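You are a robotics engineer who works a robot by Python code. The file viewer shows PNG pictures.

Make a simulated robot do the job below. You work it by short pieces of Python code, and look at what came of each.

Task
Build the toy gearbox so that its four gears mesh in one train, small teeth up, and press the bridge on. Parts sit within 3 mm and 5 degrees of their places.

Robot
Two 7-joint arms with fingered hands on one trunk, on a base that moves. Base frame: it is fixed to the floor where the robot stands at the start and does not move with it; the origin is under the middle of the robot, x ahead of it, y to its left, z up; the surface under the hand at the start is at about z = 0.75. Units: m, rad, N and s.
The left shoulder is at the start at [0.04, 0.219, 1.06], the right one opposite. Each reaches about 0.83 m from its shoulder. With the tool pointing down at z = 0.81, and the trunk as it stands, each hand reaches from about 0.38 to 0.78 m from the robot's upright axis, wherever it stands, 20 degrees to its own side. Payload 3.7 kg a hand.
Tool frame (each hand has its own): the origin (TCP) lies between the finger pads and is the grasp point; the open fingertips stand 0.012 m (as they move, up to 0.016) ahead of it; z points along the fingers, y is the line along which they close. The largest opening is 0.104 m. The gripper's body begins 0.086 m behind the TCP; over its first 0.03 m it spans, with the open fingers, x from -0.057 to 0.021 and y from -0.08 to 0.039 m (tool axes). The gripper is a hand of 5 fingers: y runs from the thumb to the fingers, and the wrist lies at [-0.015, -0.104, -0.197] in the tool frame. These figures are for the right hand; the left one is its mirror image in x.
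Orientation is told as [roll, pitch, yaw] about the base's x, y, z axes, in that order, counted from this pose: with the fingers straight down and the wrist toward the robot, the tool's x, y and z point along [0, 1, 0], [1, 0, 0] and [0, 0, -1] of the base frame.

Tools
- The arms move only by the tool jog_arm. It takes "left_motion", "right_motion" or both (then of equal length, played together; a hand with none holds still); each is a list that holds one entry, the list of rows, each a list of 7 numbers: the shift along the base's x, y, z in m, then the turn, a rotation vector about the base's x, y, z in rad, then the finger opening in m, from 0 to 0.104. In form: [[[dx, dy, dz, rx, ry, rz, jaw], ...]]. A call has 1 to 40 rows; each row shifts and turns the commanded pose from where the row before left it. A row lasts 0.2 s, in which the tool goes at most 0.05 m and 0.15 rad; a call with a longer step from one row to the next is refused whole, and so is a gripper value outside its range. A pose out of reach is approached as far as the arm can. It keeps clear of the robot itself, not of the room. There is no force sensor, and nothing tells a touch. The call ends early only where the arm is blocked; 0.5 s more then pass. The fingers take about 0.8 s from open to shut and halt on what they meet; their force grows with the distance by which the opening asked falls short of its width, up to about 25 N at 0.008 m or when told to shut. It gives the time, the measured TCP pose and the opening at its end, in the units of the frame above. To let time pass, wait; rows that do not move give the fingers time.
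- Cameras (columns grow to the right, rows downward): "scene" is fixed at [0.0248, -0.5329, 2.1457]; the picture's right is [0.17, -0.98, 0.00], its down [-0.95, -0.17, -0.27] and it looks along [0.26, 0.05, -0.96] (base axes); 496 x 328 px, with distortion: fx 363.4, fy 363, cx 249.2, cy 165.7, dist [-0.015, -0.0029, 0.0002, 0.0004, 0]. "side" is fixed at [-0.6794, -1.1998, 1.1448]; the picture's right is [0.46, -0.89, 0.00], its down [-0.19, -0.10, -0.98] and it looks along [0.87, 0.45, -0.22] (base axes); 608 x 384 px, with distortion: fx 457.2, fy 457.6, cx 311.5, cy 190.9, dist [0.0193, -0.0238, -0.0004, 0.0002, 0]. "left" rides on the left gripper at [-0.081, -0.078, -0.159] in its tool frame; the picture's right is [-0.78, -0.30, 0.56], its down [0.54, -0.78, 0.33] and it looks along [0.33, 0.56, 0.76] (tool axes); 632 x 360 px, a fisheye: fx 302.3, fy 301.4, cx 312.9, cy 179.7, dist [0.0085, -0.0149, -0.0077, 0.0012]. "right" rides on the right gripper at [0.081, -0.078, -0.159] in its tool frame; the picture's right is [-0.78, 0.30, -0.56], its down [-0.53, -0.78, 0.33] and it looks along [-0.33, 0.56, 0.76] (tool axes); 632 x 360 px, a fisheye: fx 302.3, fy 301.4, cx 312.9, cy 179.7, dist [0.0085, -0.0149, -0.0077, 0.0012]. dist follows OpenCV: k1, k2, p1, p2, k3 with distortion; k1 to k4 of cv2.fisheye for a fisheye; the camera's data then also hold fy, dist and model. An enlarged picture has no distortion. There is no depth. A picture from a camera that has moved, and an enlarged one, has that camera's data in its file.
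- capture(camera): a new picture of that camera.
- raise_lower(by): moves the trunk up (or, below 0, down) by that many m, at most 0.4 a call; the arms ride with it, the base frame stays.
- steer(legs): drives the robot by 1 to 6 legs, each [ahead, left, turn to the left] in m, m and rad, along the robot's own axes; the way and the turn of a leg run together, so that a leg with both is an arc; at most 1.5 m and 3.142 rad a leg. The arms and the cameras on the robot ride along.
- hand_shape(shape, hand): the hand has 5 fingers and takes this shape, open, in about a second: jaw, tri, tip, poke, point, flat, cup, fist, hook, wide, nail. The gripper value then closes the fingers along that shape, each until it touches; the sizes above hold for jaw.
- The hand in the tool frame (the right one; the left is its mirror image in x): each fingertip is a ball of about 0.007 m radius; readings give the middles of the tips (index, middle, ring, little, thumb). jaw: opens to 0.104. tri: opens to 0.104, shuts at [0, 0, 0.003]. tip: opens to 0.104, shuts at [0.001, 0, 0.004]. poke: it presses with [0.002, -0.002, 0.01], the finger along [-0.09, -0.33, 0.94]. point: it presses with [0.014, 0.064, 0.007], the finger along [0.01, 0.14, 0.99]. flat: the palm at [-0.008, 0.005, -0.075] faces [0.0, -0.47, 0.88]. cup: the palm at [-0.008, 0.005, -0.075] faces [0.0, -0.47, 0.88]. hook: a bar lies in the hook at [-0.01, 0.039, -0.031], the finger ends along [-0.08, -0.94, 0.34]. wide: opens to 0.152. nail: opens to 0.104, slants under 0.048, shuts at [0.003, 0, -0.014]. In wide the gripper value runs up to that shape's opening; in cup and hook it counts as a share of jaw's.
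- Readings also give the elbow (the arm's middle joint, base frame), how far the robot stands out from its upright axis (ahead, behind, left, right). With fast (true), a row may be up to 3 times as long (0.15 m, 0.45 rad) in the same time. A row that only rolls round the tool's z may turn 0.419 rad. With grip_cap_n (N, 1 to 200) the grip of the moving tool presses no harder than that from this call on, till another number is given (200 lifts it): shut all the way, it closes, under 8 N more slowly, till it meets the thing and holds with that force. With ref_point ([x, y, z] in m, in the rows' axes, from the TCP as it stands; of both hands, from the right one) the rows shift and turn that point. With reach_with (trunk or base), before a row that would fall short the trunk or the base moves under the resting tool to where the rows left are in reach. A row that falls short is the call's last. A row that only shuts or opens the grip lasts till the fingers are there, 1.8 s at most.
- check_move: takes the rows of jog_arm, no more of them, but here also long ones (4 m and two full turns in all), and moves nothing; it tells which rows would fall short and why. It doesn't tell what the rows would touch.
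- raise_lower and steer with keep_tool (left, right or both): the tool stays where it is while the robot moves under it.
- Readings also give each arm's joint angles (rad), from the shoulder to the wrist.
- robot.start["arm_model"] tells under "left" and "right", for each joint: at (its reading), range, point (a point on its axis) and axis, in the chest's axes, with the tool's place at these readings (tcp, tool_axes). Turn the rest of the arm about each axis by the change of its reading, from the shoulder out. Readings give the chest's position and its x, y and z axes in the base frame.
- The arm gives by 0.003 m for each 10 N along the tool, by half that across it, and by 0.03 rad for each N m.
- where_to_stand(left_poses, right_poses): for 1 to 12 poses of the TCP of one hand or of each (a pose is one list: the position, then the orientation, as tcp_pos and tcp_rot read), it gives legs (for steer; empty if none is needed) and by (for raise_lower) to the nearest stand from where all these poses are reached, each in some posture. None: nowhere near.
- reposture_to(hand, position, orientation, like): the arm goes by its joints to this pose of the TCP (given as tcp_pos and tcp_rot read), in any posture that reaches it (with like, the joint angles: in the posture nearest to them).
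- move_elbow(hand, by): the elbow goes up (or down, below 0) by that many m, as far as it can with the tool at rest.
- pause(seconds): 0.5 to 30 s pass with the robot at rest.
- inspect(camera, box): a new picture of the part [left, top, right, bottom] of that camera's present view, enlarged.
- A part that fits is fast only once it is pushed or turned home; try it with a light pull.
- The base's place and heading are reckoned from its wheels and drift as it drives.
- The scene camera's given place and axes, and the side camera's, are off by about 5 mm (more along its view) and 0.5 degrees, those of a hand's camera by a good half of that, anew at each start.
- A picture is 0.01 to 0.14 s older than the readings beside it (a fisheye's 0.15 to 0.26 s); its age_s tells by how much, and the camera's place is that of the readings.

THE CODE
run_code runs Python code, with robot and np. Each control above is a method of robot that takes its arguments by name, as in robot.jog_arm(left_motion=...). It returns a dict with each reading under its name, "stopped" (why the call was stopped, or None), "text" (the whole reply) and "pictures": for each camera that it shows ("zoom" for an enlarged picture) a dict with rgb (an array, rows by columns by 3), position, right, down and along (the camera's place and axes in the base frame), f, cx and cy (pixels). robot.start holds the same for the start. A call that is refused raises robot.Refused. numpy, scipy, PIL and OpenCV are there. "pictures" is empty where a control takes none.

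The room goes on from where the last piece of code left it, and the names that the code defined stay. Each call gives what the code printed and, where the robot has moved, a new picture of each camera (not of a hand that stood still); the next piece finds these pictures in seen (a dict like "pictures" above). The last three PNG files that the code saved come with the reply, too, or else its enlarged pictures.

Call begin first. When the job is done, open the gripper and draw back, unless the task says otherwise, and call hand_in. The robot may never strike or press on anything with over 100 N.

Request:
begin()

```text
The code runs in /workdir/runs/start0.
time_s: 0.0
left_tcp_pos: [0.4265, 0.1679, 0.9861]
left_tcp_rot: [0.0, 0.0, 0.0]
left_grip_width: 0.1036
left_shape: jaw
left_fingertips: [[-0.0062, 0.0576, 0.0031], [0.011, 0.059, 0.0041], [0.0274, 0.0604, -0.0004], [0.0422, 0.0572, -0.0186], [0.0002, -0.0594, 0.0025]]
left_joint angles: [1.318, 0.717, -0.771, 2.22, 1.091, -2.012, 1.124]
left_elbow: [0.285, 0.4156, 1.0165]
right_tcp_pos: [0.5281, -0.1771, 0.9347]
right_tcp_rot: [-0.001, 0.002, 0.002]
right_grip_width: 0.1036
right_shape: jaw
right_fingertips: [[0.0057, 0.0581, 0.0033], [-0.0111, 0.0593, 0.0041], [-0.0276, 0.0589, -0.0001], [-0.0428, 0.0569, -0.019], [0.0, -0.0589, 0.0023]]
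right_joint angles: [0.953, 0.353, -0.4, 1.892, 0.482, -2.009, 0.527]
right_elbow: [0.2934, -0.3199, 0.9008]
trunk travel left (down, up): [-0.297, 0.174]
robot x, y, heading: [0.0001, -0.0009, 0.002]
stands out: [0.605, 0.399, 0.494, 0.39]
chest position: [0.0008, 0.0004, 1.0593]
chest axes: [[1.0, 0.0, -0.0019], [0.0, 1.0, -0.0003], [0.0019, 0.0003, 1.0]]
at 0 s; pictures: scene, right, left, side
```

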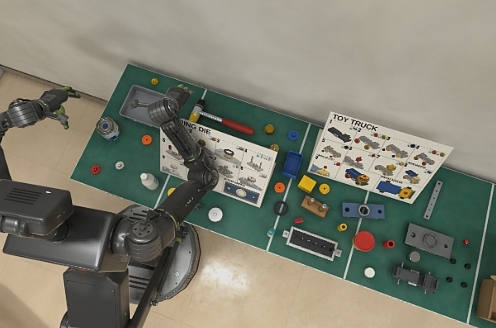

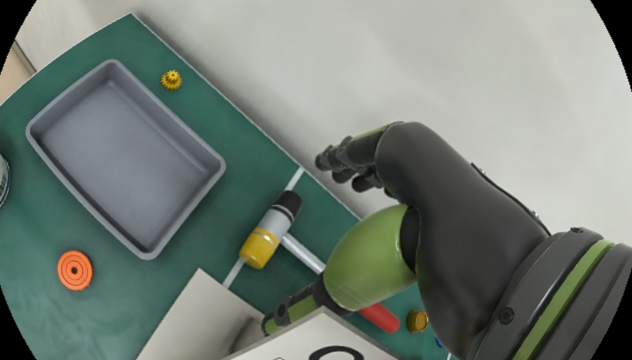

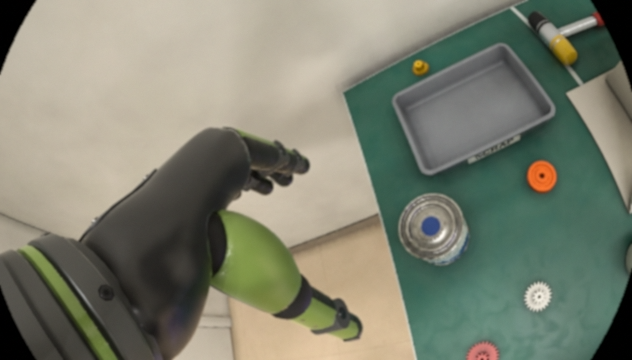

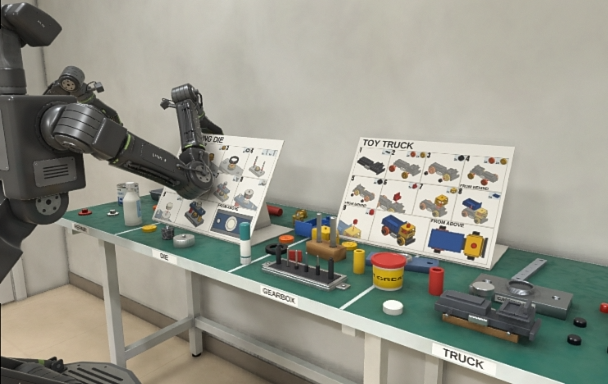

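```python
from PIL import Image
import cv2, json
def save(p, name):
    Image.fromarray(p['rgb'] if isinstance(p,dict) else p).save(name)
r=robot.inspect(camera='scene', box=[250,120,400,290]); save(r['pictures']['zoom'],'a.png'); print(r['text'])
print({k:v for k,v in r['pictures']['zoom'].items() if k!='rgb'}, r['pictures']['zoom']['rgb'].shape)
r=robot.inspect(camera='side', box=[230,190,420,320]); save(r['pictures']['zoom'],'b.png')
r=robot.inspect(camera='scene', box=[70,50,290,250]); save(r['pictures']['zoom'],'c.png')
print(robot.start.keys())
print(robot.start['arm_model'])
```

```text
1.90 times; it has an f, cx and cy of its own
{'position': array([ 0.0248, -0.5329,  2.1457]), 'right': array([ 0.1733, -0.9849,  0.    ]), 'down': array([-0.9486, -0.167 , -0.2688]), 'along': array([ 0.2647,  0.0466, -0.9632]), 'f': 689.9, 'cx': 103.5, 'cy': 87.0, 'age_s': 0.047} (324, 496, 3)
dict_keys(['stopped', 'text', 'time_s', 'left_tcp_pos', 'left_tcp_rot', 'left_grip_width', 'left_shape', 'left_fingertips', 'left_joint angles', 'left_elbow', 'right_tcp_pos', 'right_tcp_rot', 'right_grip_width', 'right_shape', 'right_fingertips', 'right_joint angles', 'right_elbow', 'trunk travel left (down, up)', 'robot x, y, heading', 'stands out', 'chest position', 'chest axes', 'pictures', 'arm_model'])
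{'left': {'at': [1.3179, 0.71733, -0.77109, 2.22076, 1.0917, -2.01184, 1.12417], 'range': [[-1.15192, 2.96706], [-0.40143, 2.56563], [-2.56563, 2.56563], [0.03491, 2.51327], [-2.86234, 2.86234], [-2.00713, 2.00713], [-3.00197, 3.00197]], 'point': [[0.038, 0.1503, 0.0007], [0.038, 0.2188, 0.0007], [0.1075, 0.2814, -0.0171], [0.282, 0.4168, -0.047], [0.3061, 0.3445, 0.011], [0.3167, 0.182, 0.1256], [0.35, 0.182, 0.0817]], 'axis': [[0.0, -1.0, -0.0003], [0.2484, -0.0003, 0.9686], [-0.73, -0.6574, 0.187], [0.2835, -0.5402, -0.7923], [-0.0533, 0.8161, -0.5755], [-0.7189, -0.4313, -0.5451], [-0.604, -0.0005, 0.797]], 'slides': [False, False, False, False, False, False, False], 'tcp': [0.4217, 0.1671, -0.0714], 'tool_axes': [[0.0002, 1.0, 0.0008], [1.0, -0.0002, 0.0027], [0.0027, 0.0008, -1.0]]}, 'right': {'at': [0.95243, 0.35203, -0.39933, 1.89159, 0.48223, -2.00887, 0.52657], 'range': [[-1.15192, 2.96706], [-0.40143, 2.56563], [-2.56563, 2.56563], [0.03491, 2.51327], [-2.86234, 2.86234], [-2.00713, 2.00713], [-3.00197, 3.00197]], 'point': [[0.038, -0.1509, 0.0006], [0.038, -0.2195, 0.0006], [0.1109, -0.2523, -0.0511], [0.2938, -0.3215, -0.1581], [0.3468, -0.2831, -0.0881], [0.4201, -0.1926, 0.0734], [0.4533, -0.1925, 0.0295]], 'axis': [[0.0, -1.0, -0.0003], [-0.5781, 0.0002, -0.8159], [0.7659, -0.3447, -0.5428], [-0.0344, -0.8649, 0.5007], [0.3678, 0.4549, 0.8111], [0.4005, -0.8646, 0.3033], [0.604, 0.0002, -0.797]], 'slides': [False, False, False, False, False, False, False], 'tcp': [0.525, -0.1775, -0.1236], 'tool_axes': [[0.0, 1.0, 0.0002], [1.0, 0.0, 0.0027], [0.0027, 0.0002, -1.0]]}}
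at 0 s; pictures: a.png, b.png, c.png
```

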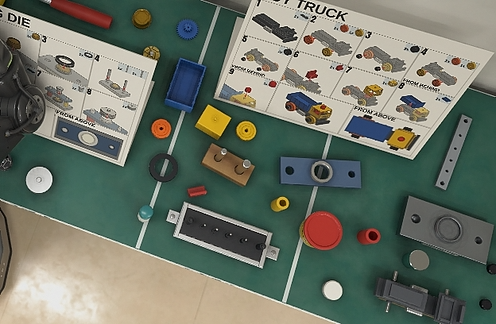

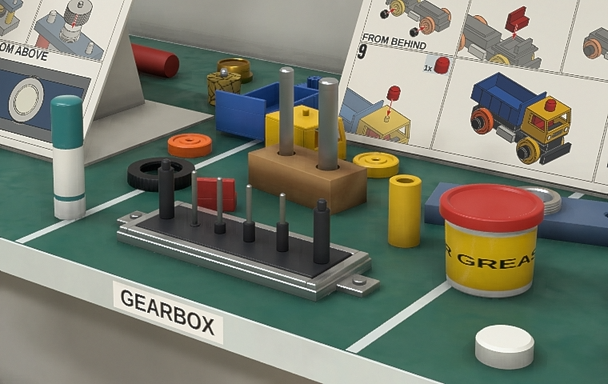

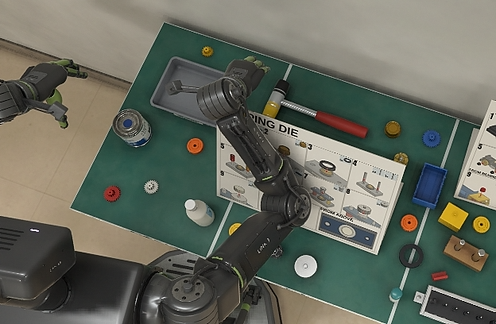

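```python
def zoom(cam, box, name=None, scale=2):
    r=robot.inspect(camera=cam, box=box); p=r['pictures']['zoom']
    if name:
        im=Image.fromarray(p['rgb']); im=im.resize((int(im.width*scale),int(im.height*scale)),Image.LANCZOS); im.save(name)
    return p
zb=zoom('side',[255,230,356,296],'a.png')
zs=zoom('scene',[272,215,355,270],'b.png')
z3=zoom('scene',[400,172,483,227],'c.png')
```

```text
at 0 s; pictures: a.png, b.png, c.png
```

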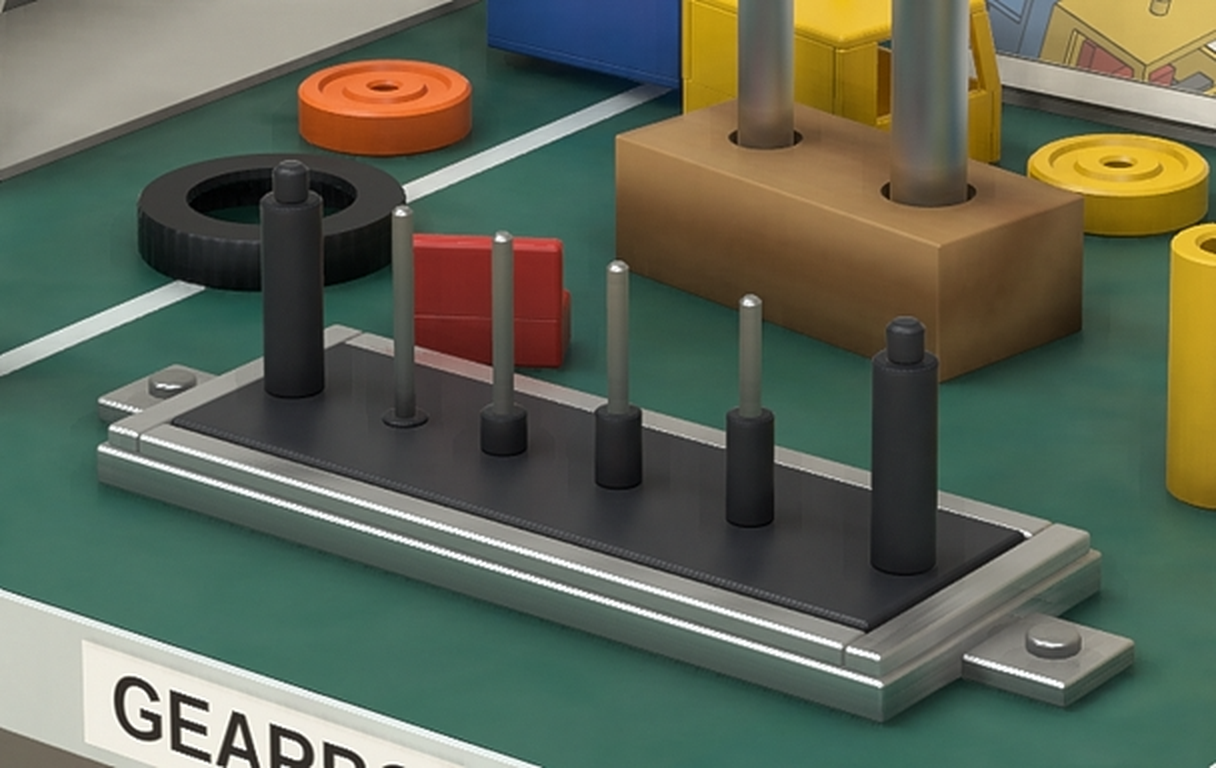

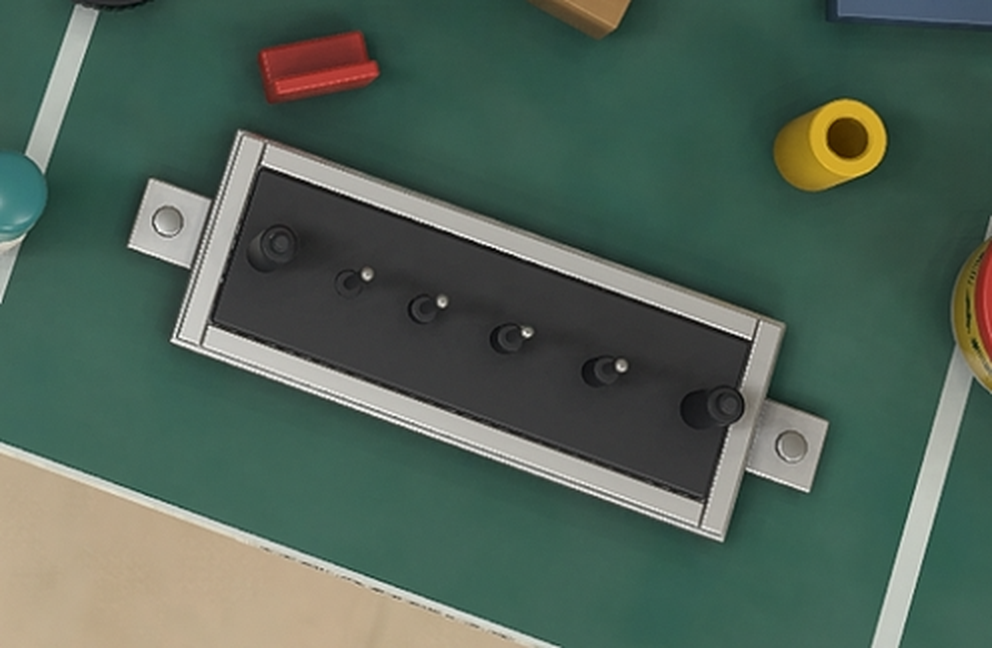

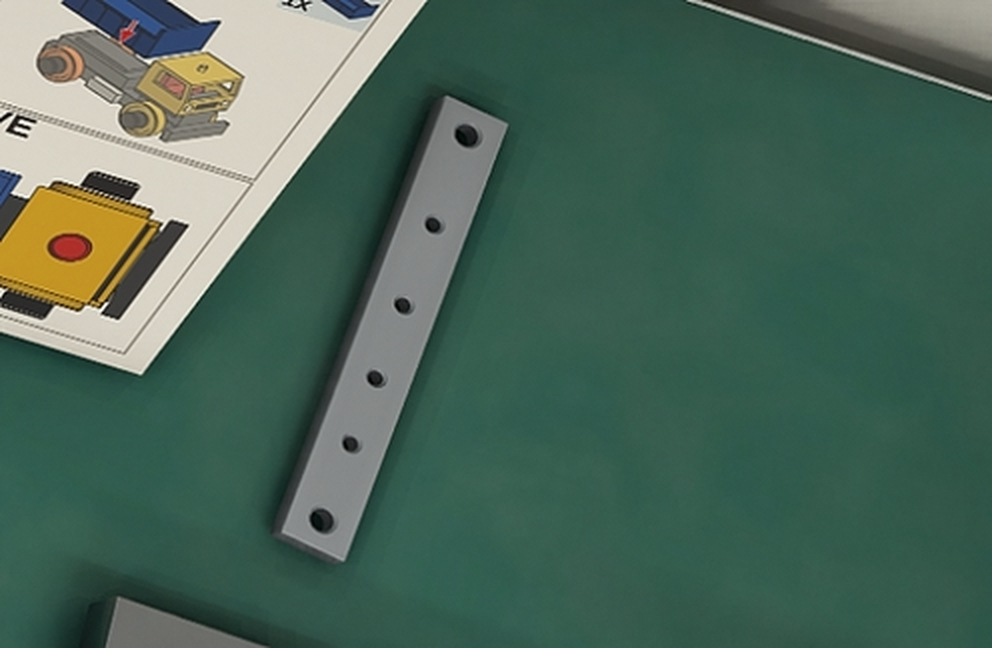

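```python
z4=zoom('scene',[80,130,163,185],'a.png')
z5=zoom('scene',[245,115,328,170],'b.png')
z6=zoom('scene',[155,180,238,235],'c.png')
```

```text
at 0 s; pictures: a.png, b.png, c.png
```

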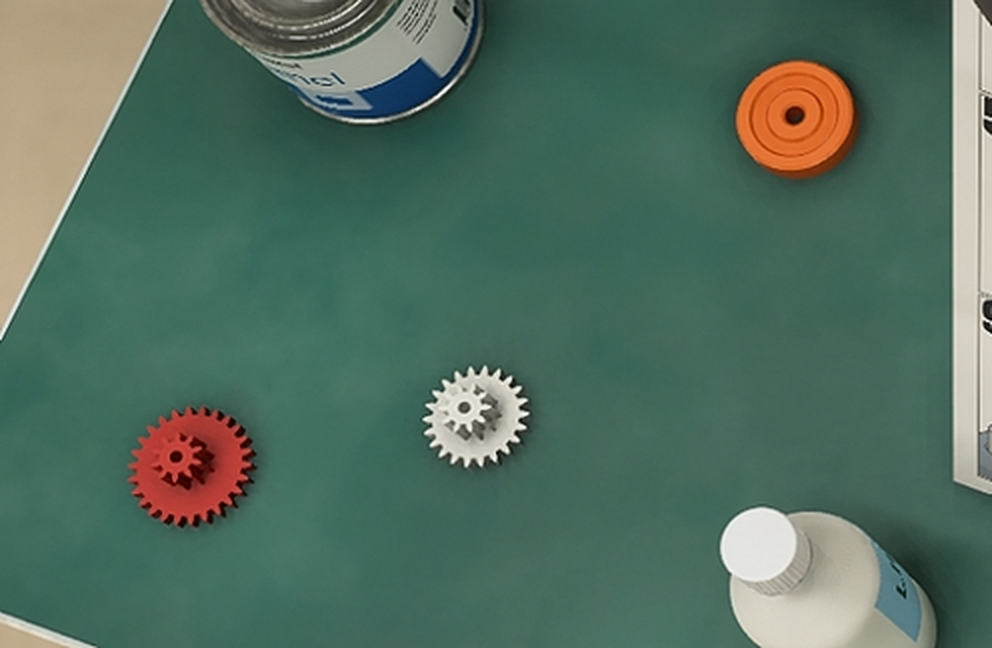

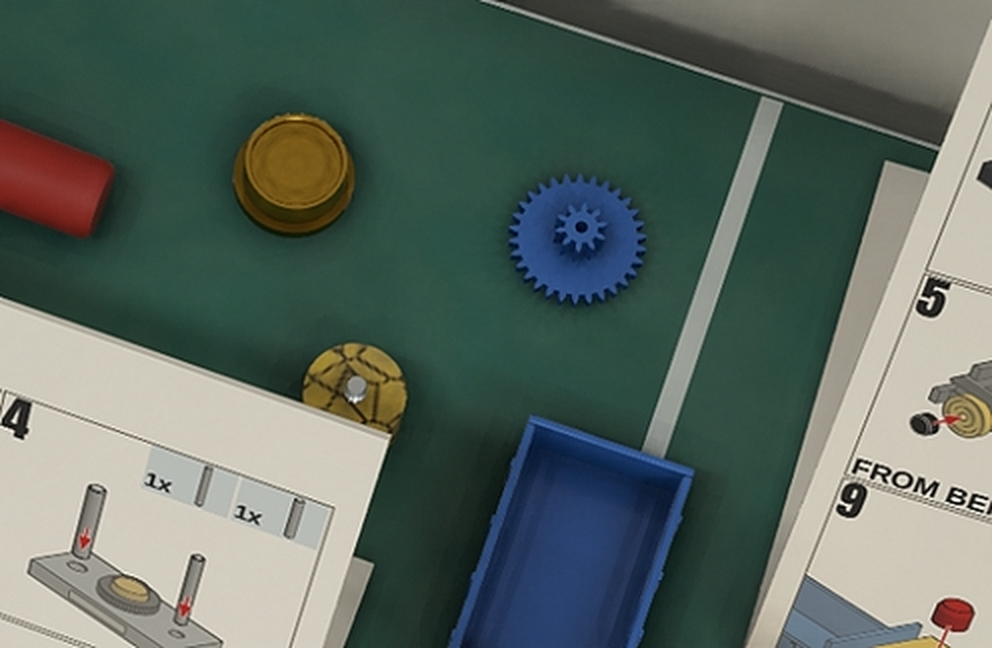

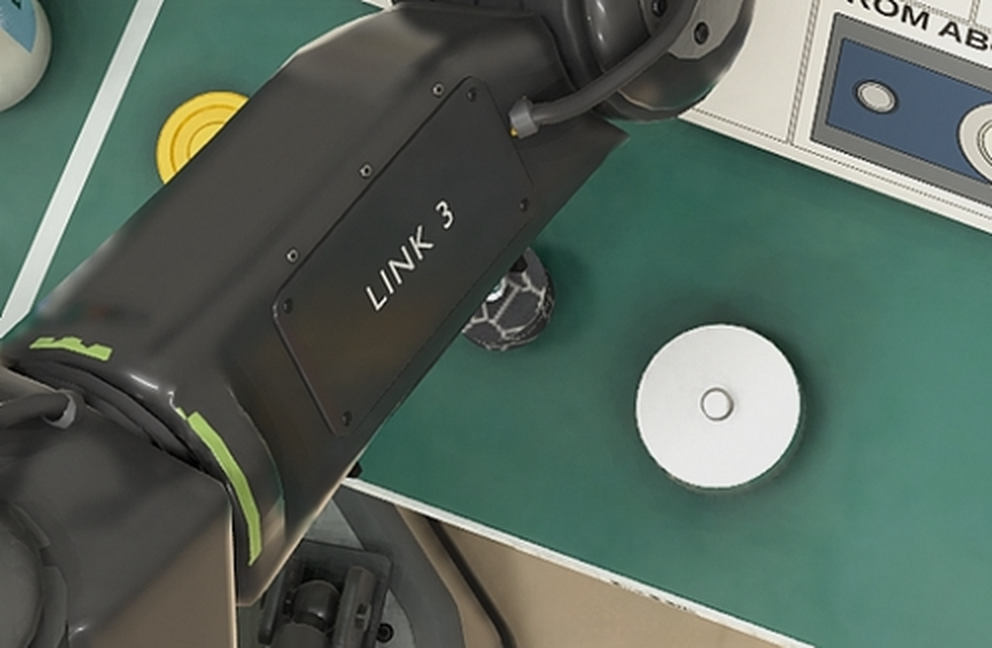

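```python
z7=zoom('scene',[115,55,198,110],'a.png')
z8=zoom('scene',[380,220,496,328],'b.png')
def ray(p,u,v):
    d=np.array(p['along'])+np.array(p['right'])*(u-p['cx'])/p['f']+np.array(p['down'])*(v-p['cy'])/p.get('fy',p['f'])
    return np.array(p['position']), d/np.linalg.norm(d)
def onz(p,u,v,z):
    o,d=ray(p,u,v); return o+d*(z-o[2])/d[2]
def tri(rays):
    A=np.zeros((3,3));b=np.zeros(3)
    for o,d in rays:
        M=np.eye(3)-np.outer(d,d);A+=M;b+=M@o
    x=np.linalg.solve(A,b)
    return x,[float(np.linalg.norm(np.cross(x-o,d))) for o,d in rays]
np.set_printoptions(precision=4,suppress=True)
sp=[(291,165),(402,210),(503,236),(618,265),(750,298),(906,322)]
sc=[(281,241),(367,273),(442,301),(527,332),(621,365),(728,404)]
T=[]
for a,b in zip(sp,sc):
    x,e=tri([ray(zb,a[0]/2,a[1]/2),ray(zs,b[0]/2,b[1]/2)]);print(x,e);T.append(x)
T=np.array(T);print(np.linalg.norm(np.diff(T,axis=0),axis=1))
print('red',onz(z4,192/2,467/2,0.755),onz(z4,128/2,467/2,0.755),onz(z4,256/2,467/2,0.755))
print('white',onz(z4,476/2,417/2,0.755),onz(z4,423/2,417/2,0.755),onz(z4,530/2,417/2,0.755))
print('blue',onz(z5,578/2,239/2,0.755),onz(z5,509/2,239/2,0.755),onz(z5,647/2,239/2,0.755))
B=np.array([onz(z3,u/2,v/2,0.758) for u,v in [(467,135),(434,225),(403,306),(376,378),(351,444),(322,520)]]);print(B,np.linalg.norm(np.diff(B,axis=0),axis=1))
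print({k:v for k,v in robot.start['pictures']['right'].items() if k!='rgb'})
p=robot.start['pictures']['scene']
for n,(u,v) in dict(fl=(71,177),bl=(130,64),fr=(470,324),br=(490,183)).items(): print(n,onz(p,u,v,0.75))
```

```text
[ 0.1624 -0.6789  0.8029] [0.00026766020780373453, 0.0002676602078035796]
[ 0.1576 -0.7068  0.7998] [0.000379701743619275, 0.0003797017436194243]
[ 0.1534 -0.731   0.7999] [9.649963645213467e-05, 9.649963645217216e-05]
[ 0.1486 -0.7581  0.8002] [3.7259623515100753e-05, 3.7259623515196156e-05]
[ 0.1437 -0.7879  0.8005] [3.304542928084791e-05, 3.304542928069158e-05]
[ 0.1377 -0.8215  0.8036] [0.0005429448491685217, 0.0005429448491682484]
[0.0285 0.0246 0.0275 0.0302 0.0343]
red [0.2854 0.1324 0.755 ] [0.2817 0.1537 0.755 ] [0.2891 0.1111 0.755 ]
white [0.319  0.0427 0.755 ] [0.3159 0.0604 0.755 ] [0.3221 0.0247 0.755 ]
blue [ 0.5649 -0.6208  0.755 ] [ 0.5608 -0.5973  0.755 ] [ 0.569  -0.6443  0.755 ]
[[ 0.4641 -1.2132  0.758 ]
 [ 0.4313 -1.2034  0.758 ]
 [ 0.402  -1.1943  0.758 ]
 [ 0.3763 -1.1865  0.758 ]
 [ 0.3529 -1.1793  0.758 ]
 [ 0.3262 -1.171   0.758 ]] [0.0342 0.0307 0.0269 0.0245 0.028 ]
{'position': array([ 0.4498, -0.096 ,  1.0922]), 'right': array([ 0.2966, -0.7752,  0.5578]), 'down': array([-0.777 , -0.5354, -0.3309]), 'along': array([ 0.5552, -0.3353, -0.7611]), 'f': 302.3, 'cx': 312.9, 'cy': 179.7, 'fy': 301.4, 'dist': array([ 0.0085, -0.0149, -0.0077,  0.0012]), 'model': 'fisheye', 'age_s': 0.225}
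fl [0.2406 0.2204 0.75  ]
bl [0.7693 0.1217 0.75  ]
fr [-0.0316 -1.3398  0.75  ]
br [ 0.5029 -1.4109  0.75  ]
at 0 s; pictures: a.png, b.png
```

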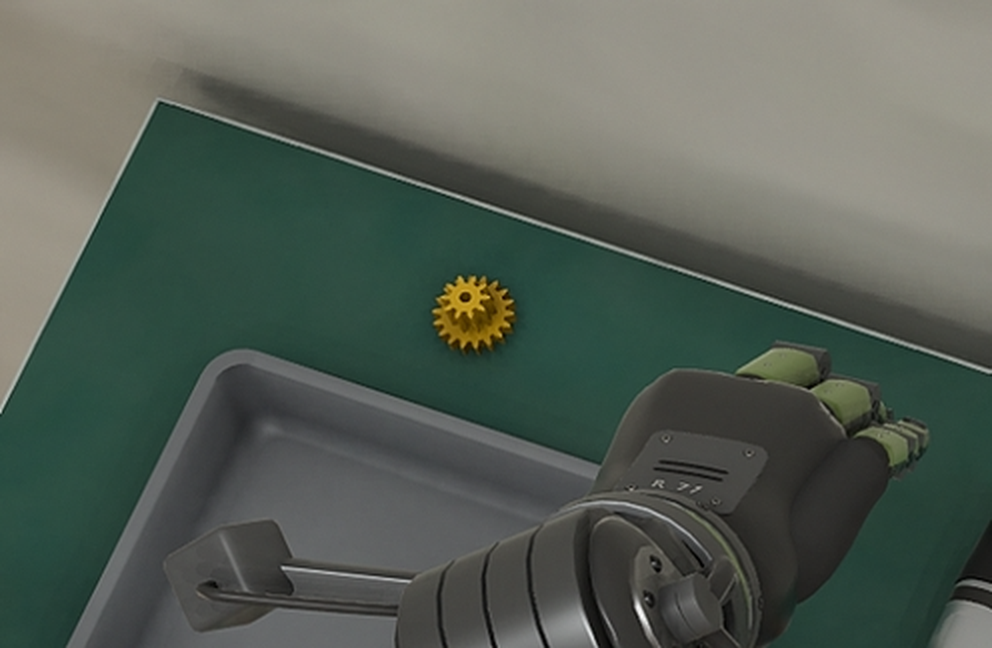

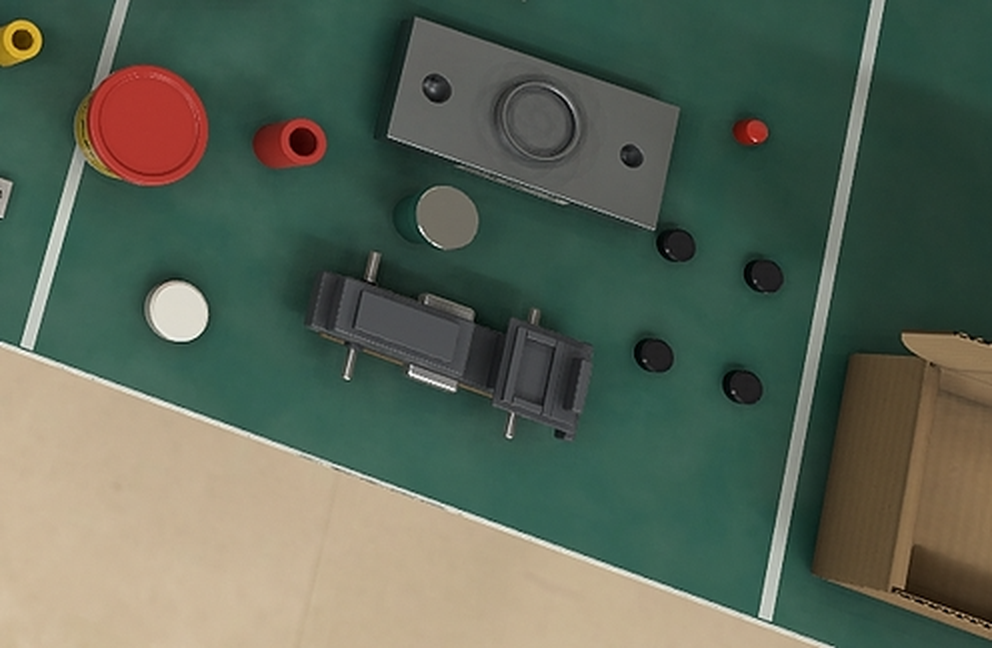

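```python
TH=-0.173
N=np.array([np.cos(TH),np.sin(TH),0]);Tt=np.array([-np.sin(TH),np.cos(TH),0]);Z=np.array([0,0,1.])
def bc(p): return np.array([p@N,p@Tt,p[2]])
def cb(n,t,z): return n*N+t*Tt+z*Z
S=robot.start['pictures']['scene'];D=robot.start['pictures']['side']
for n,a,b in [('dieTR',(279,140),(279,152)),('dieBR',(247,246),(260,208)),('dieBL',(152,218),(161,171)),('trTL',(359,137),(332,111)),('trTR',(515,147),(452,147)),('trBR',(490,269),(412,204)),('gluetop',(244,223),(270,233)),('pin1',(319,213),(311,199)),('pin2',(333,217),(324,205)),('bottle',(131,187),(144,176))]:
    x,e=tri([ray(D,*a),ray(S,*b)]);print(n,bc(x),e[0])
print('yellow',bc(onz(z7,474/2,314/2,0.755)),onz(z7,474/2,314/2,0.755))
print('red',bc(np.array([0.2854,0.1324,0.755])),'white',bc(np.array([0.319,0.0427,0.755])),'blue',bc(np.array([0.5649,-0.6208,0.755])))
print([bc(x) for x in T]); print([bc(x) for x in B])
zoom('side',[0,150,300,384],'a.png')
zoom('side',[300,150,608,384],'b.png')
p=zoom('left',[490,260,590,330],'c.png')
```

```text
dieTR [ 0.4821 -0.481   1.0135] 0.011080930677668991
dieBR [ 0.3351 -0.4834  0.7493] 0.002599232206688525
dieBL [ 0.3384 -0.064   0.7516] 0.004832685240274109
trTL [ 0.6849 -0.6056  1.0127] 0.006392118759892536
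trTR [ 0.7031 -1.0218  1.0095] 0.0026050756521862435
trBR [ 0.5512 -1.0325  0.7511] 0.0007001183237190279
gluetop [ 0.2526 -0.5525  0.8423] 0.003066906682701753
pin1 [ 0.4159 -0.651   0.8474] 0.0011443250511626612
pin2 [ 0.4095 -0.6999  0.8475] 0.0009257313765266965
bottle [ 0.2837 -0.0488  0.8582] 0.0034222234635792677
yellow [0.694  0.1172 0.755 ] [ 0.7038 -0.004   0.755 ]
red [0.2583 0.1796 0.755 ] white [0.3069 0.097  0.755 ] blue [ 0.6633 -0.5143  0.755 ]
[array([ 0.2769, -0.6408,  0.8029]), array([ 0.2769, -0.6691,  0.7998]), array([ 0.2769, -0.6937,  0.7999]), array([ 0.2769, -0.7212,  0.8002]), array([ 0.2772, -0.7514,  0.8005]), array([ 0.2771, -0.7855,  0.8036])]
[array([ 0.666 , -1.1152,  0.758 ]), array([ 0.632 , -1.1112,  0.758 ]), array([ 0.6016, -1.1073,  0.758 ]), array([ 0.5749, -1.104 ,  0.758 ]), array([ 0.5506, -1.101 ,  0.758 ]), array([ 0.5229, -1.0974,  0.758 ])]
at 0 s; pictures: a.png, b.png, c.png
```

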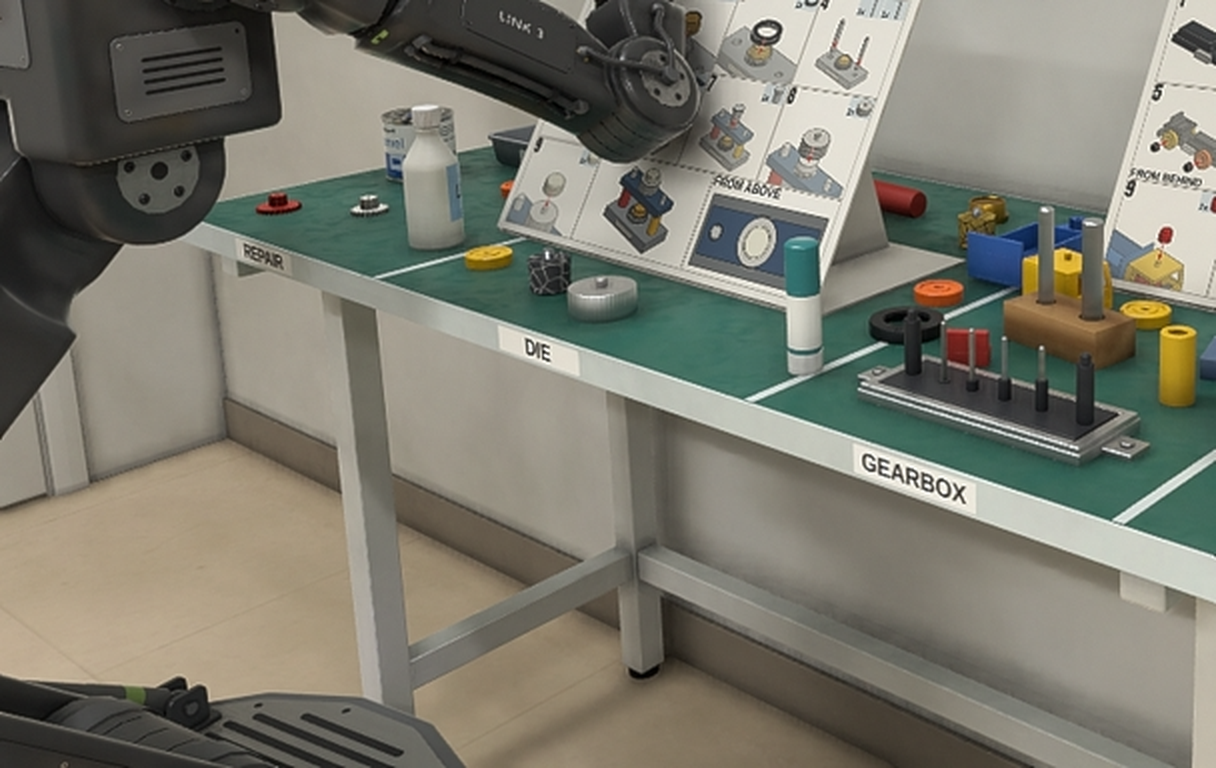

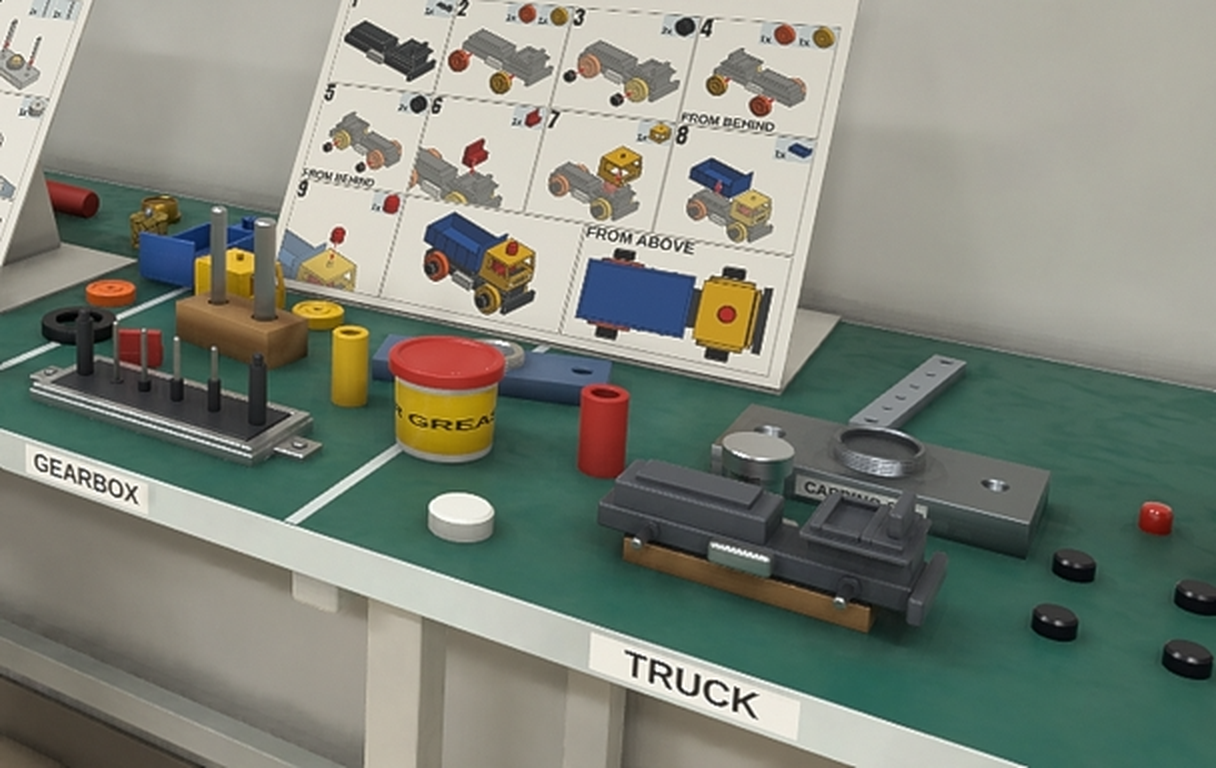

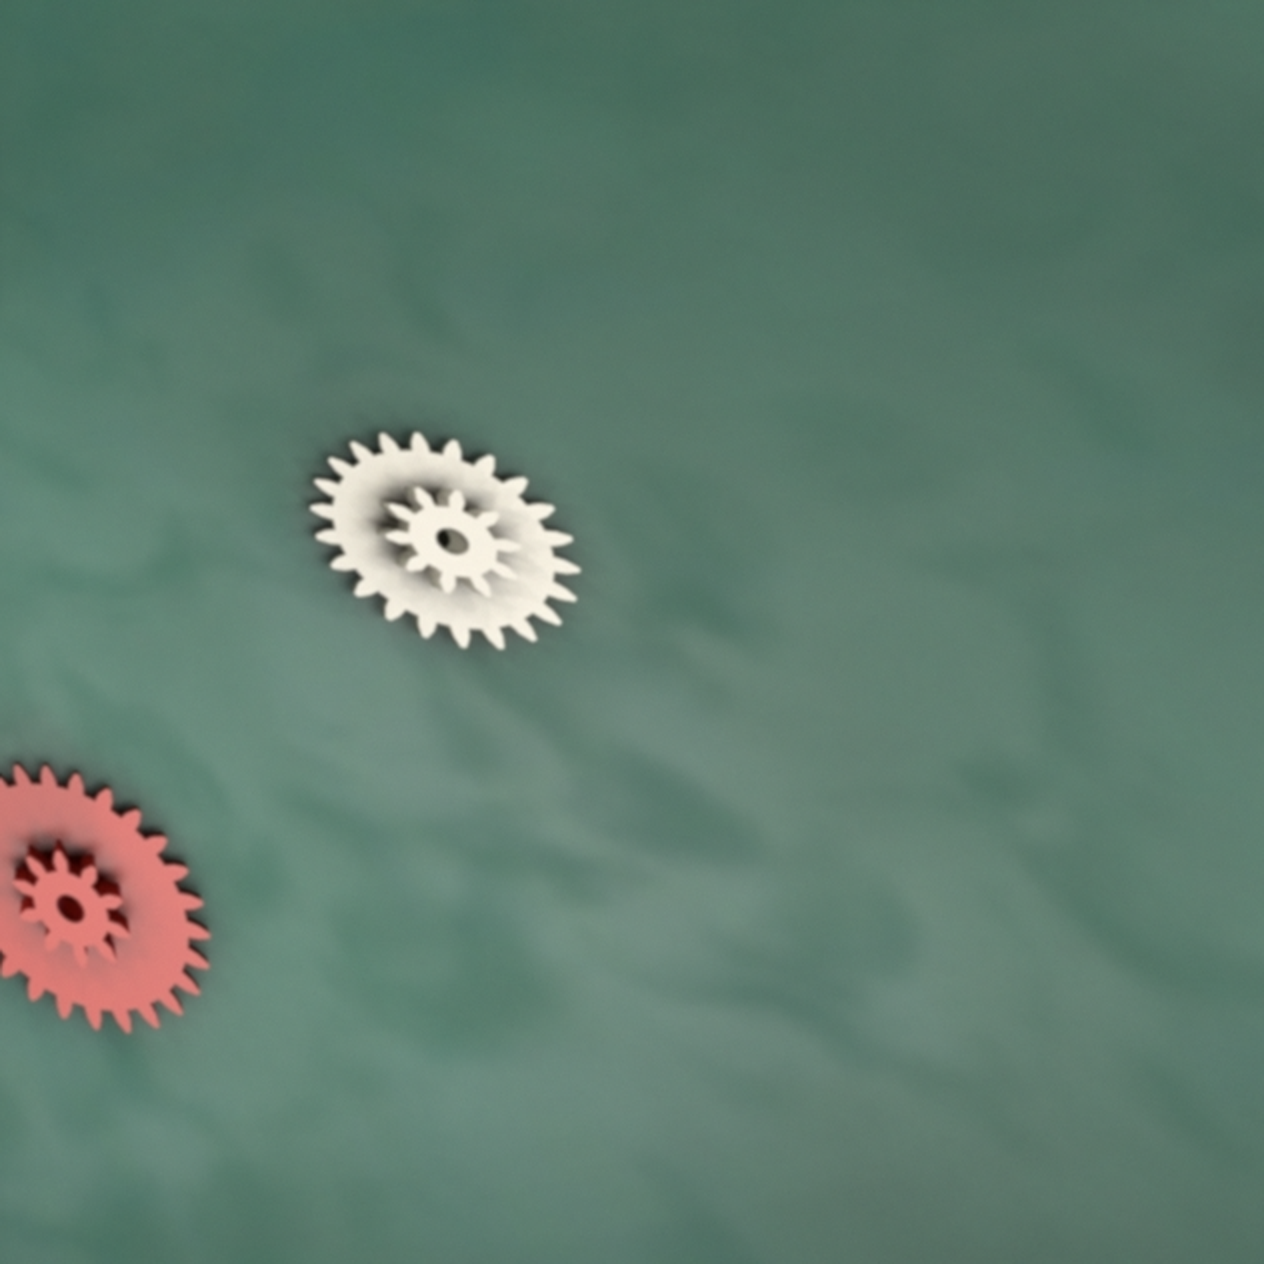

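```python
def ray(p,u,v):
    x=(u-p['cx'])/p['f'];y=(v-p['cy'])/p.get('fy',p['f'])
    if p.get('model')=='fisheye':
        k=p['dist'];rd=np.hypot(x,y);th=rd
        for _ in range(20): th=rd/(1+k[0]*th**2+k[1]*th**4+k[2]*th**6+k[3]*th**8)
        s=np.sin(th)/max(rd,1e-9); d=np.array(p['along'])*np.cos(th)+np.array(p['right'])*x*s+np.array(p['down'])*y*s
    else:
        if 'dist' in p:
            x,y=cv2.undistortPoints(np.array([[[x,y]]],float),np.eye(3),np.array(p['dist']))[0,0]
        d=np.array(p['along'])+np.array(p['right'])*x+np.array(p['down'])*y
    return np.array(p['position']), d/np.linalg.norm(d)
def proj(p,X):
    d=np.array(X)-p['position'];x,y,z=d@p['right'],d@p['down'],d@p['along']
    if p.get('model')=='fisheye':
        k=p['dist'];r=np.hypot(x,y);th=np.arctan2(r,z);rd=th*(1+k[0]*th**2+k[1]*th**4+k[2]*th**6+k[3]*th**8)
        x,y=x/r*rd,y/r*rd
    else:
        x,y=x/z,y/z
        if 'dist' in p:
            k=p['dist'];r2=x*x+y*y;s=1+k[0]*r2+k[1]*r2*r2;x,y=x*s,y*s
    return np.array([p['cx']+p['f']*x,p['cy']+p.get('fy',p['f'])*y])
R0=robot.start['pictures']['right'];L0=robot.start['pictures']['left']
print(bc(onz(R0,323,308,1.01)))
def zat(cam,X,w,name=None,scale=2,pic=None,h=None):
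    p=pic or {'side':D,'scene':S}[cam]
    u,v=proj(p,X); H,W=p['rgb'].shape[:2]; h=h or w*H/W
    box=[int(round(max(0,u-w/2))),int(round(max(0,v-h/2))),int(round(min(W,u+w/2))),int(round(min(H,v+h/2)))]
    return zoom(cam,box,name,scale)
z9=zat('side',np.array([0.30,0.09,0.76]),100,'a.png')
z10=zoom('scene',[140,85,223,140],'b.png')
z11=zoom('right',[150,60,190,100],'c.png',1)
```

```text
[ 0.4886 -0.0688  1.01  ]
at 0 s; pictures: a.png, b.png, c.png
```

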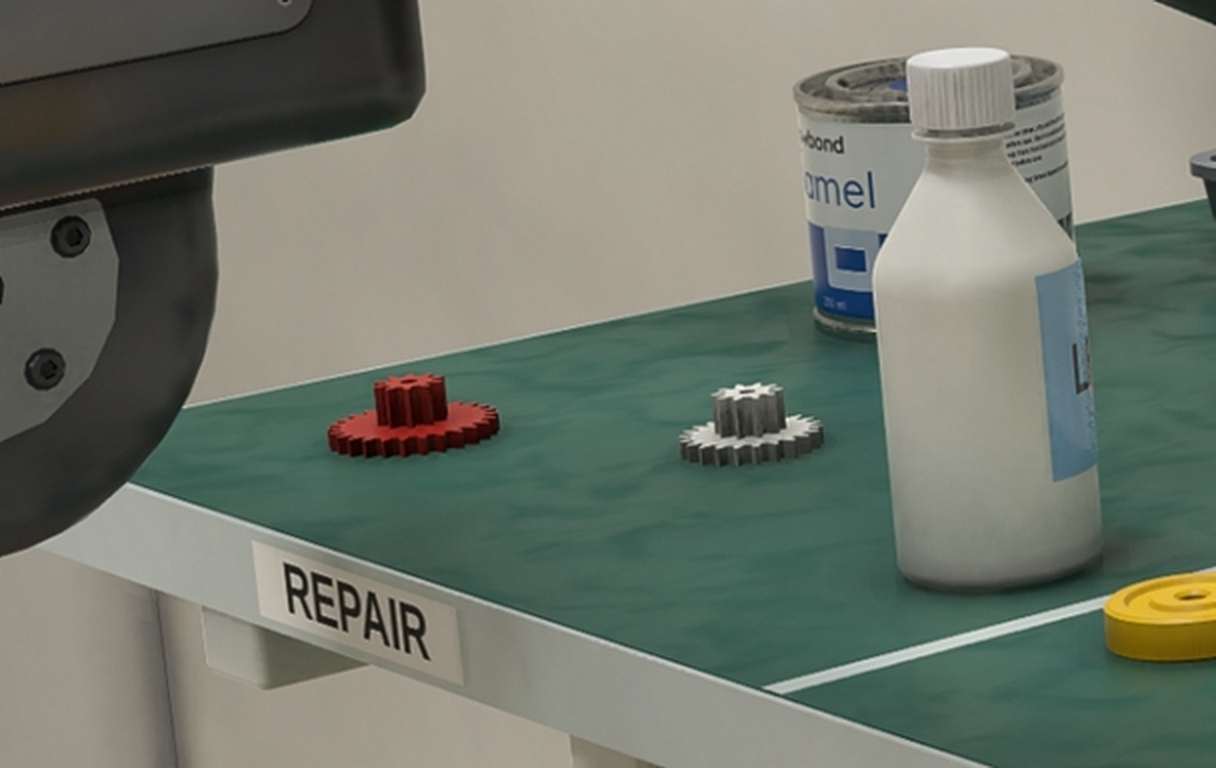

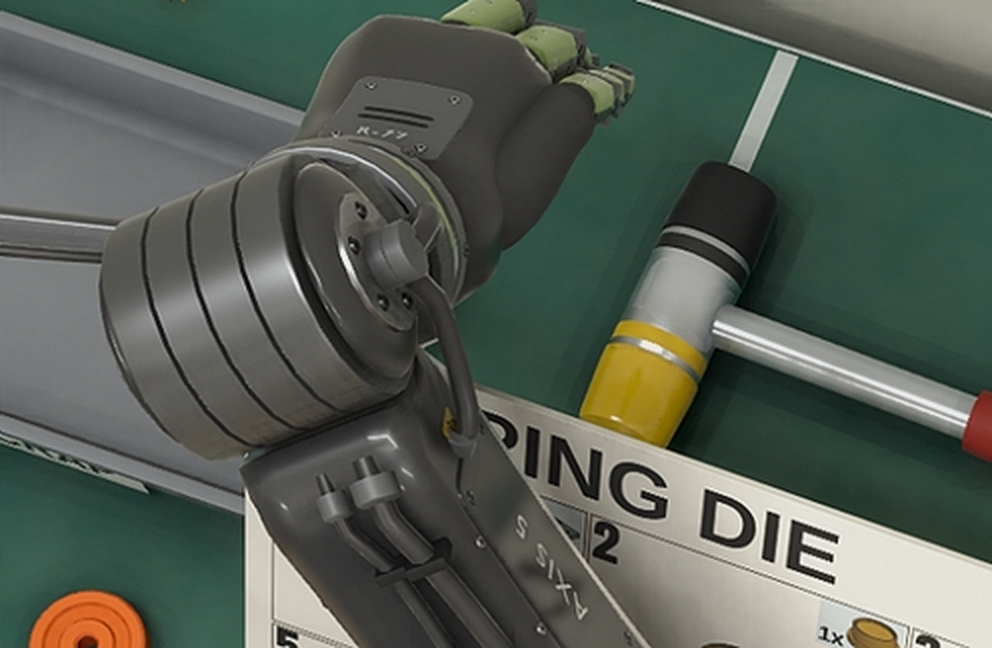

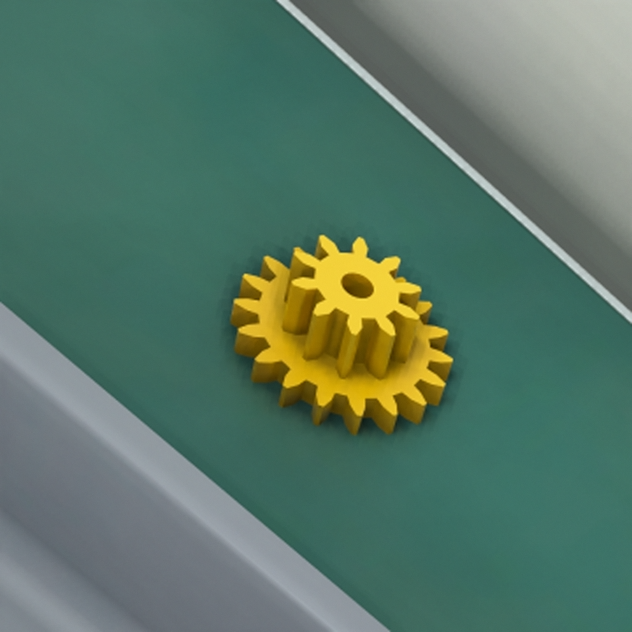

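```python
from scipy.spatial.transform import Rotation as Rot
ST=dict(robot.start)
def upd(r):
    global ST
    ST=r
    if r.get('stopped'): print('STOPPED',r['stopped'])
    return r
def show(r=None,h='right'):
    r=r or ST
    print(h,'tcp',np.array(r[h+'_tcp_pos']),'bc',bc(np.array(r[h+'_tcp_pos'])),'rot',r[h+'_tcp_rot'],'w',r[h+'_grip_width'],'elbow bc',bc(np.array(r[h+'_elbow'])),'q',r[h+'_joint angles'],'base',r['robot x, y, heading'],'trunk',r['trunk travel left (down, up)'])
rows=[[0,0,0,0,0,0,0.04]]+[list(N*0.007+Z*0.008)+[0,0,0,0.04]]*3
print(robot.check_move(right_motion=[rows])['text'])
r=upd(robot.jog_arm(right_motion=[rows]));print(r['text'])
```

```text
every row is in reach
right fingertips at the last pose, as now bent (base frame): [[0.606, -0.175, 0.956], [0.607, -0.192, 0.955], [0.607, -0.209, 0.959], [0.605, -0.224, 0.978], [0.489, -0.181, 0.957]]
time_s: 2.9
left_tcp_pos: [0.4266, 0.1681, 0.986]
left_tcp_rot: [0.0, 0.0, 0.0]
left_grip_width: 0.1036
left_shape: jaw
left_fingertips: [[-0.0062, 0.0576, 0.0031], [0.011, 0.059, 0.0041], [0.0274, 0.0604, -0.0004], [0.0422, 0.0572, -0.0186], [0.0002, -0.0594, 0.0025]]
left_joint angles: [1.314, 0.719, -0.771, 2.222, 1.091, -2.011, 1.124]
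left_elbow: [0.2845, 0.4182, 1.0132]
right_tcp_pos: [0.5479, -0.1814, 0.9589]
right_tcp_rot: [-0.001, 0.002, 0.002]
right_grip_width: 0.0409
right_shape: jaw
right_fingertips: [[0.006, 0.0277, 0.0039], [-0.0115, 0.0275, 0.0035], [-0.0276, 0.0286, 0.0002], [-0.0425, 0.0295, -0.013], [-0.0004, -0.0281, 0.0029]]
right_joint angles: [1.068, 0.391, -0.457, 1.787, 0.564, -1.97, 0.55]
right_elbow: [0.3105, -0.3297, 0.9338]
right joints allow a turn about the tool's z of: [2.269, -2.269]
trunk travel left (down, up): [-0.297, 0.174]
robot x, y, heading: [0.0001, -0.0009, 0.002]
stands out: [0.612, 0.399, 0.494, 0.404]
chest position: [0.0007, -0.0004, 1.0612]
chest axes: [[1.0, 0.0, -0.002], [0.0, 1.0, -0.0003], [0.002, 0.0003, 1.0]]
at 3 s; pictures: scene, right, side
```

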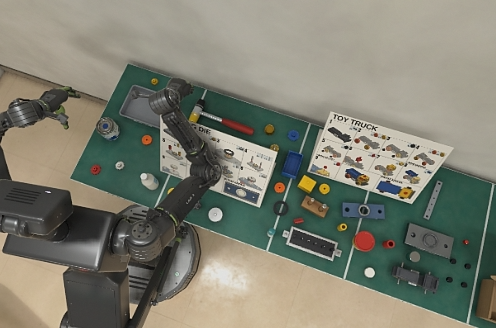

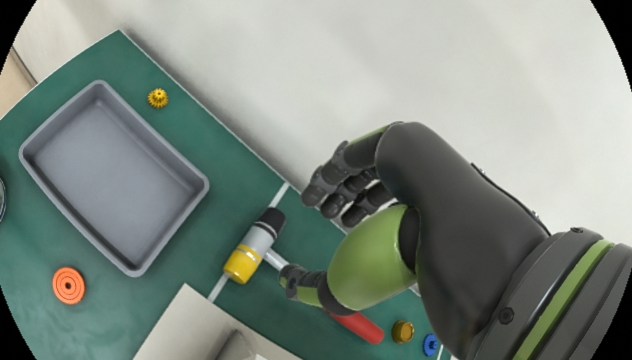

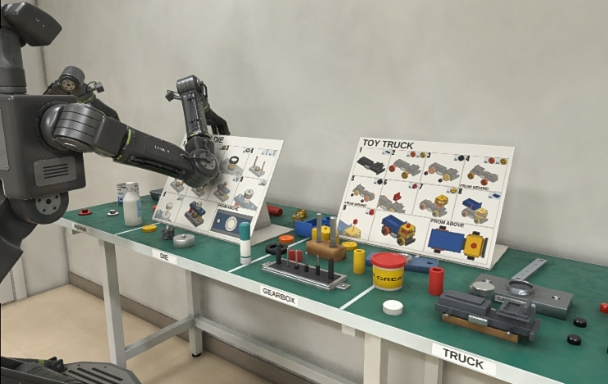

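```python
r=upd(robot.raise_lower(by=0.14));show();show(h='left')
def hold(w,h='right',n=1,**k): return upd(robot.jog_arm(**{h+'_motion':[[[0,0,0,0,0,0,w]]*n]},**k))
for sh,nm in [('tri','a.png'),('tip','b.png'),('nail','c.png')]:
    r=upd(robot.hand_shape(shape=sh,hand='right'));print(sh,r['right_fingertips'],r['right_grip_width'])
    for w in (0.04,0.028,0.016):
        r=hold(w,n=2);print(w,r['right_fingertips'],r['right_grip_width'])
    p=robot.capture(camera='right')['pictures']['right'];Image.fromarray(p['rgb']).resize((1264,720),Image.LANCZOS).save(nm)
```

```text
right tcp [ 0.5483 -0.1815  1.0976] bc [ 0.5714 -0.0844  1.0976] rot [-0.001, 0.002, 0.002] w 0.0409 elbow bc [ 0.3613 -0.2753  1.0771] q [1.07, 0.398, -0.466, 1.791, 0.572, -1.969, 0.559] base [0.0001, -0.0009, 0.002] trunk [-0.437, 0.034]
left tcp [0.4259 0.1695 1.1252] bc [0.3904 0.2403 1.1252] rot [0.0, 0.0, 0.0] w 0.1036 elbow bc [0.2066 0.4588 1.1528] q [1.316, 0.721, -0.77, 2.224, 1.094, -2.012, 1.126] base [0.0001, -0.0009, 0.002] trunk [-0.437, 0.034]
tri [[0.0095, 0.0573, 0.0031], [-0.0083, 0.0578, 0.0056], [-0.0261, -0.0068, -0.053], [-0.0364, -0.0085, -0.0578], [-0.0003, -0.0593, 0.0017]] 0.1024
0.04 [[0.0083, 0.0272, 0.004], [-0.0094, 0.0269, 0.0041], [-0.0252, -0.0075, -0.0548], [-0.0367, -0.0078, -0.0615], [-0.0005, -0.0277, 0.0026]] 0.0407
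0.028 [[0.0097, 0.021, 0.0052], [-0.0092, 0.0207, 0.0039], [-0.0252, -0.0075, -0.0548], [-0.0366, -0.0086, -0.0621], [0.0002, -0.0211, 0.0027]] 0.0249
0.016 [[0.0098, 0.015, 0.0038], [-0.0092, 0.0152, 0.0041], [-0.0252, -0.0075, -0.0548], [-0.0366, -0.0086, -0.0621], [-0.0004, -0.0161, 0.0034]] 0.0153
tip [[0.0009, 0.0572, 0.0036], [-0.0086, -0.004, -0.045], [-0.0252, -0.0075, -0.0548], [-0.0366, -0.0086, -0.0621], [0.0002, -0.0577, 0.0021]] 0.0974
0.04 [[0.0, 0.0266, 0.0037], [-0.0084, -0.0042, -0.0473], [-0.0244, -0.0086, -0.0541], [-0.0366, -0.0086, -0.0621], [0.0007, -0.0276, 0.0029]] 0.0392
0.028 [[-0.0007, 0.0213, 0.0039], [-0.0084, -0.0042, -0.0473], [-0.025, -0.0068, -0.0543], [-0.0358, -0.0075, -0.0615], [0.0002, -0.0213, 0.0035]] 0.0264
0.016 [[0.0001, 0.0148, 0.0044], [-0.0084, -0.0042, -0.0473], [-0.025, -0.0068, -0.0543], [-0.0358, -0.0075, -0.0615], [0.0006, -0.0151, 0.0026]] 0.0158
nail [[-0.0001, 0.0565, 0.0032], [-0.0084, -0.0042, -0.0473], [-0.025, -0.0068, -0.0543], [-0.0358, -0.0075, -0.0615], [0.0004, -0.058, 0.0023]] 0.1019
0.04 [[0.0024, 0.0273, -0.0141], [-0.0084, -0.0042, -0.0473], [-0.025, -0.0068, -0.0543], [-0.0358, -0.0075, -0.0615], [0.0023, -0.0276, -0.0155]] 0.0401
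0.028 [[0.0025, 0.0211, -0.0143], [-0.0084, -0.0042, -0.0473], [-0.025, -0.0068, -0.0543], [-0.0357, -0.0081, -0.0608], [0.0028, -0.0223, -0.0148]] 0.0283
0.016 [[0.0037, 0.0151, -0.0127], [-0.0084, -0.0042, -0.0473], [-0.025, -0.0068, -0.0543], [-0.0361, -0.0084, -0.0617], [0.0027, -0.016, -0.0151]] 0.0156
at 21 s; pictures: scene, right, left, side, a.png, b.png, c.png
```

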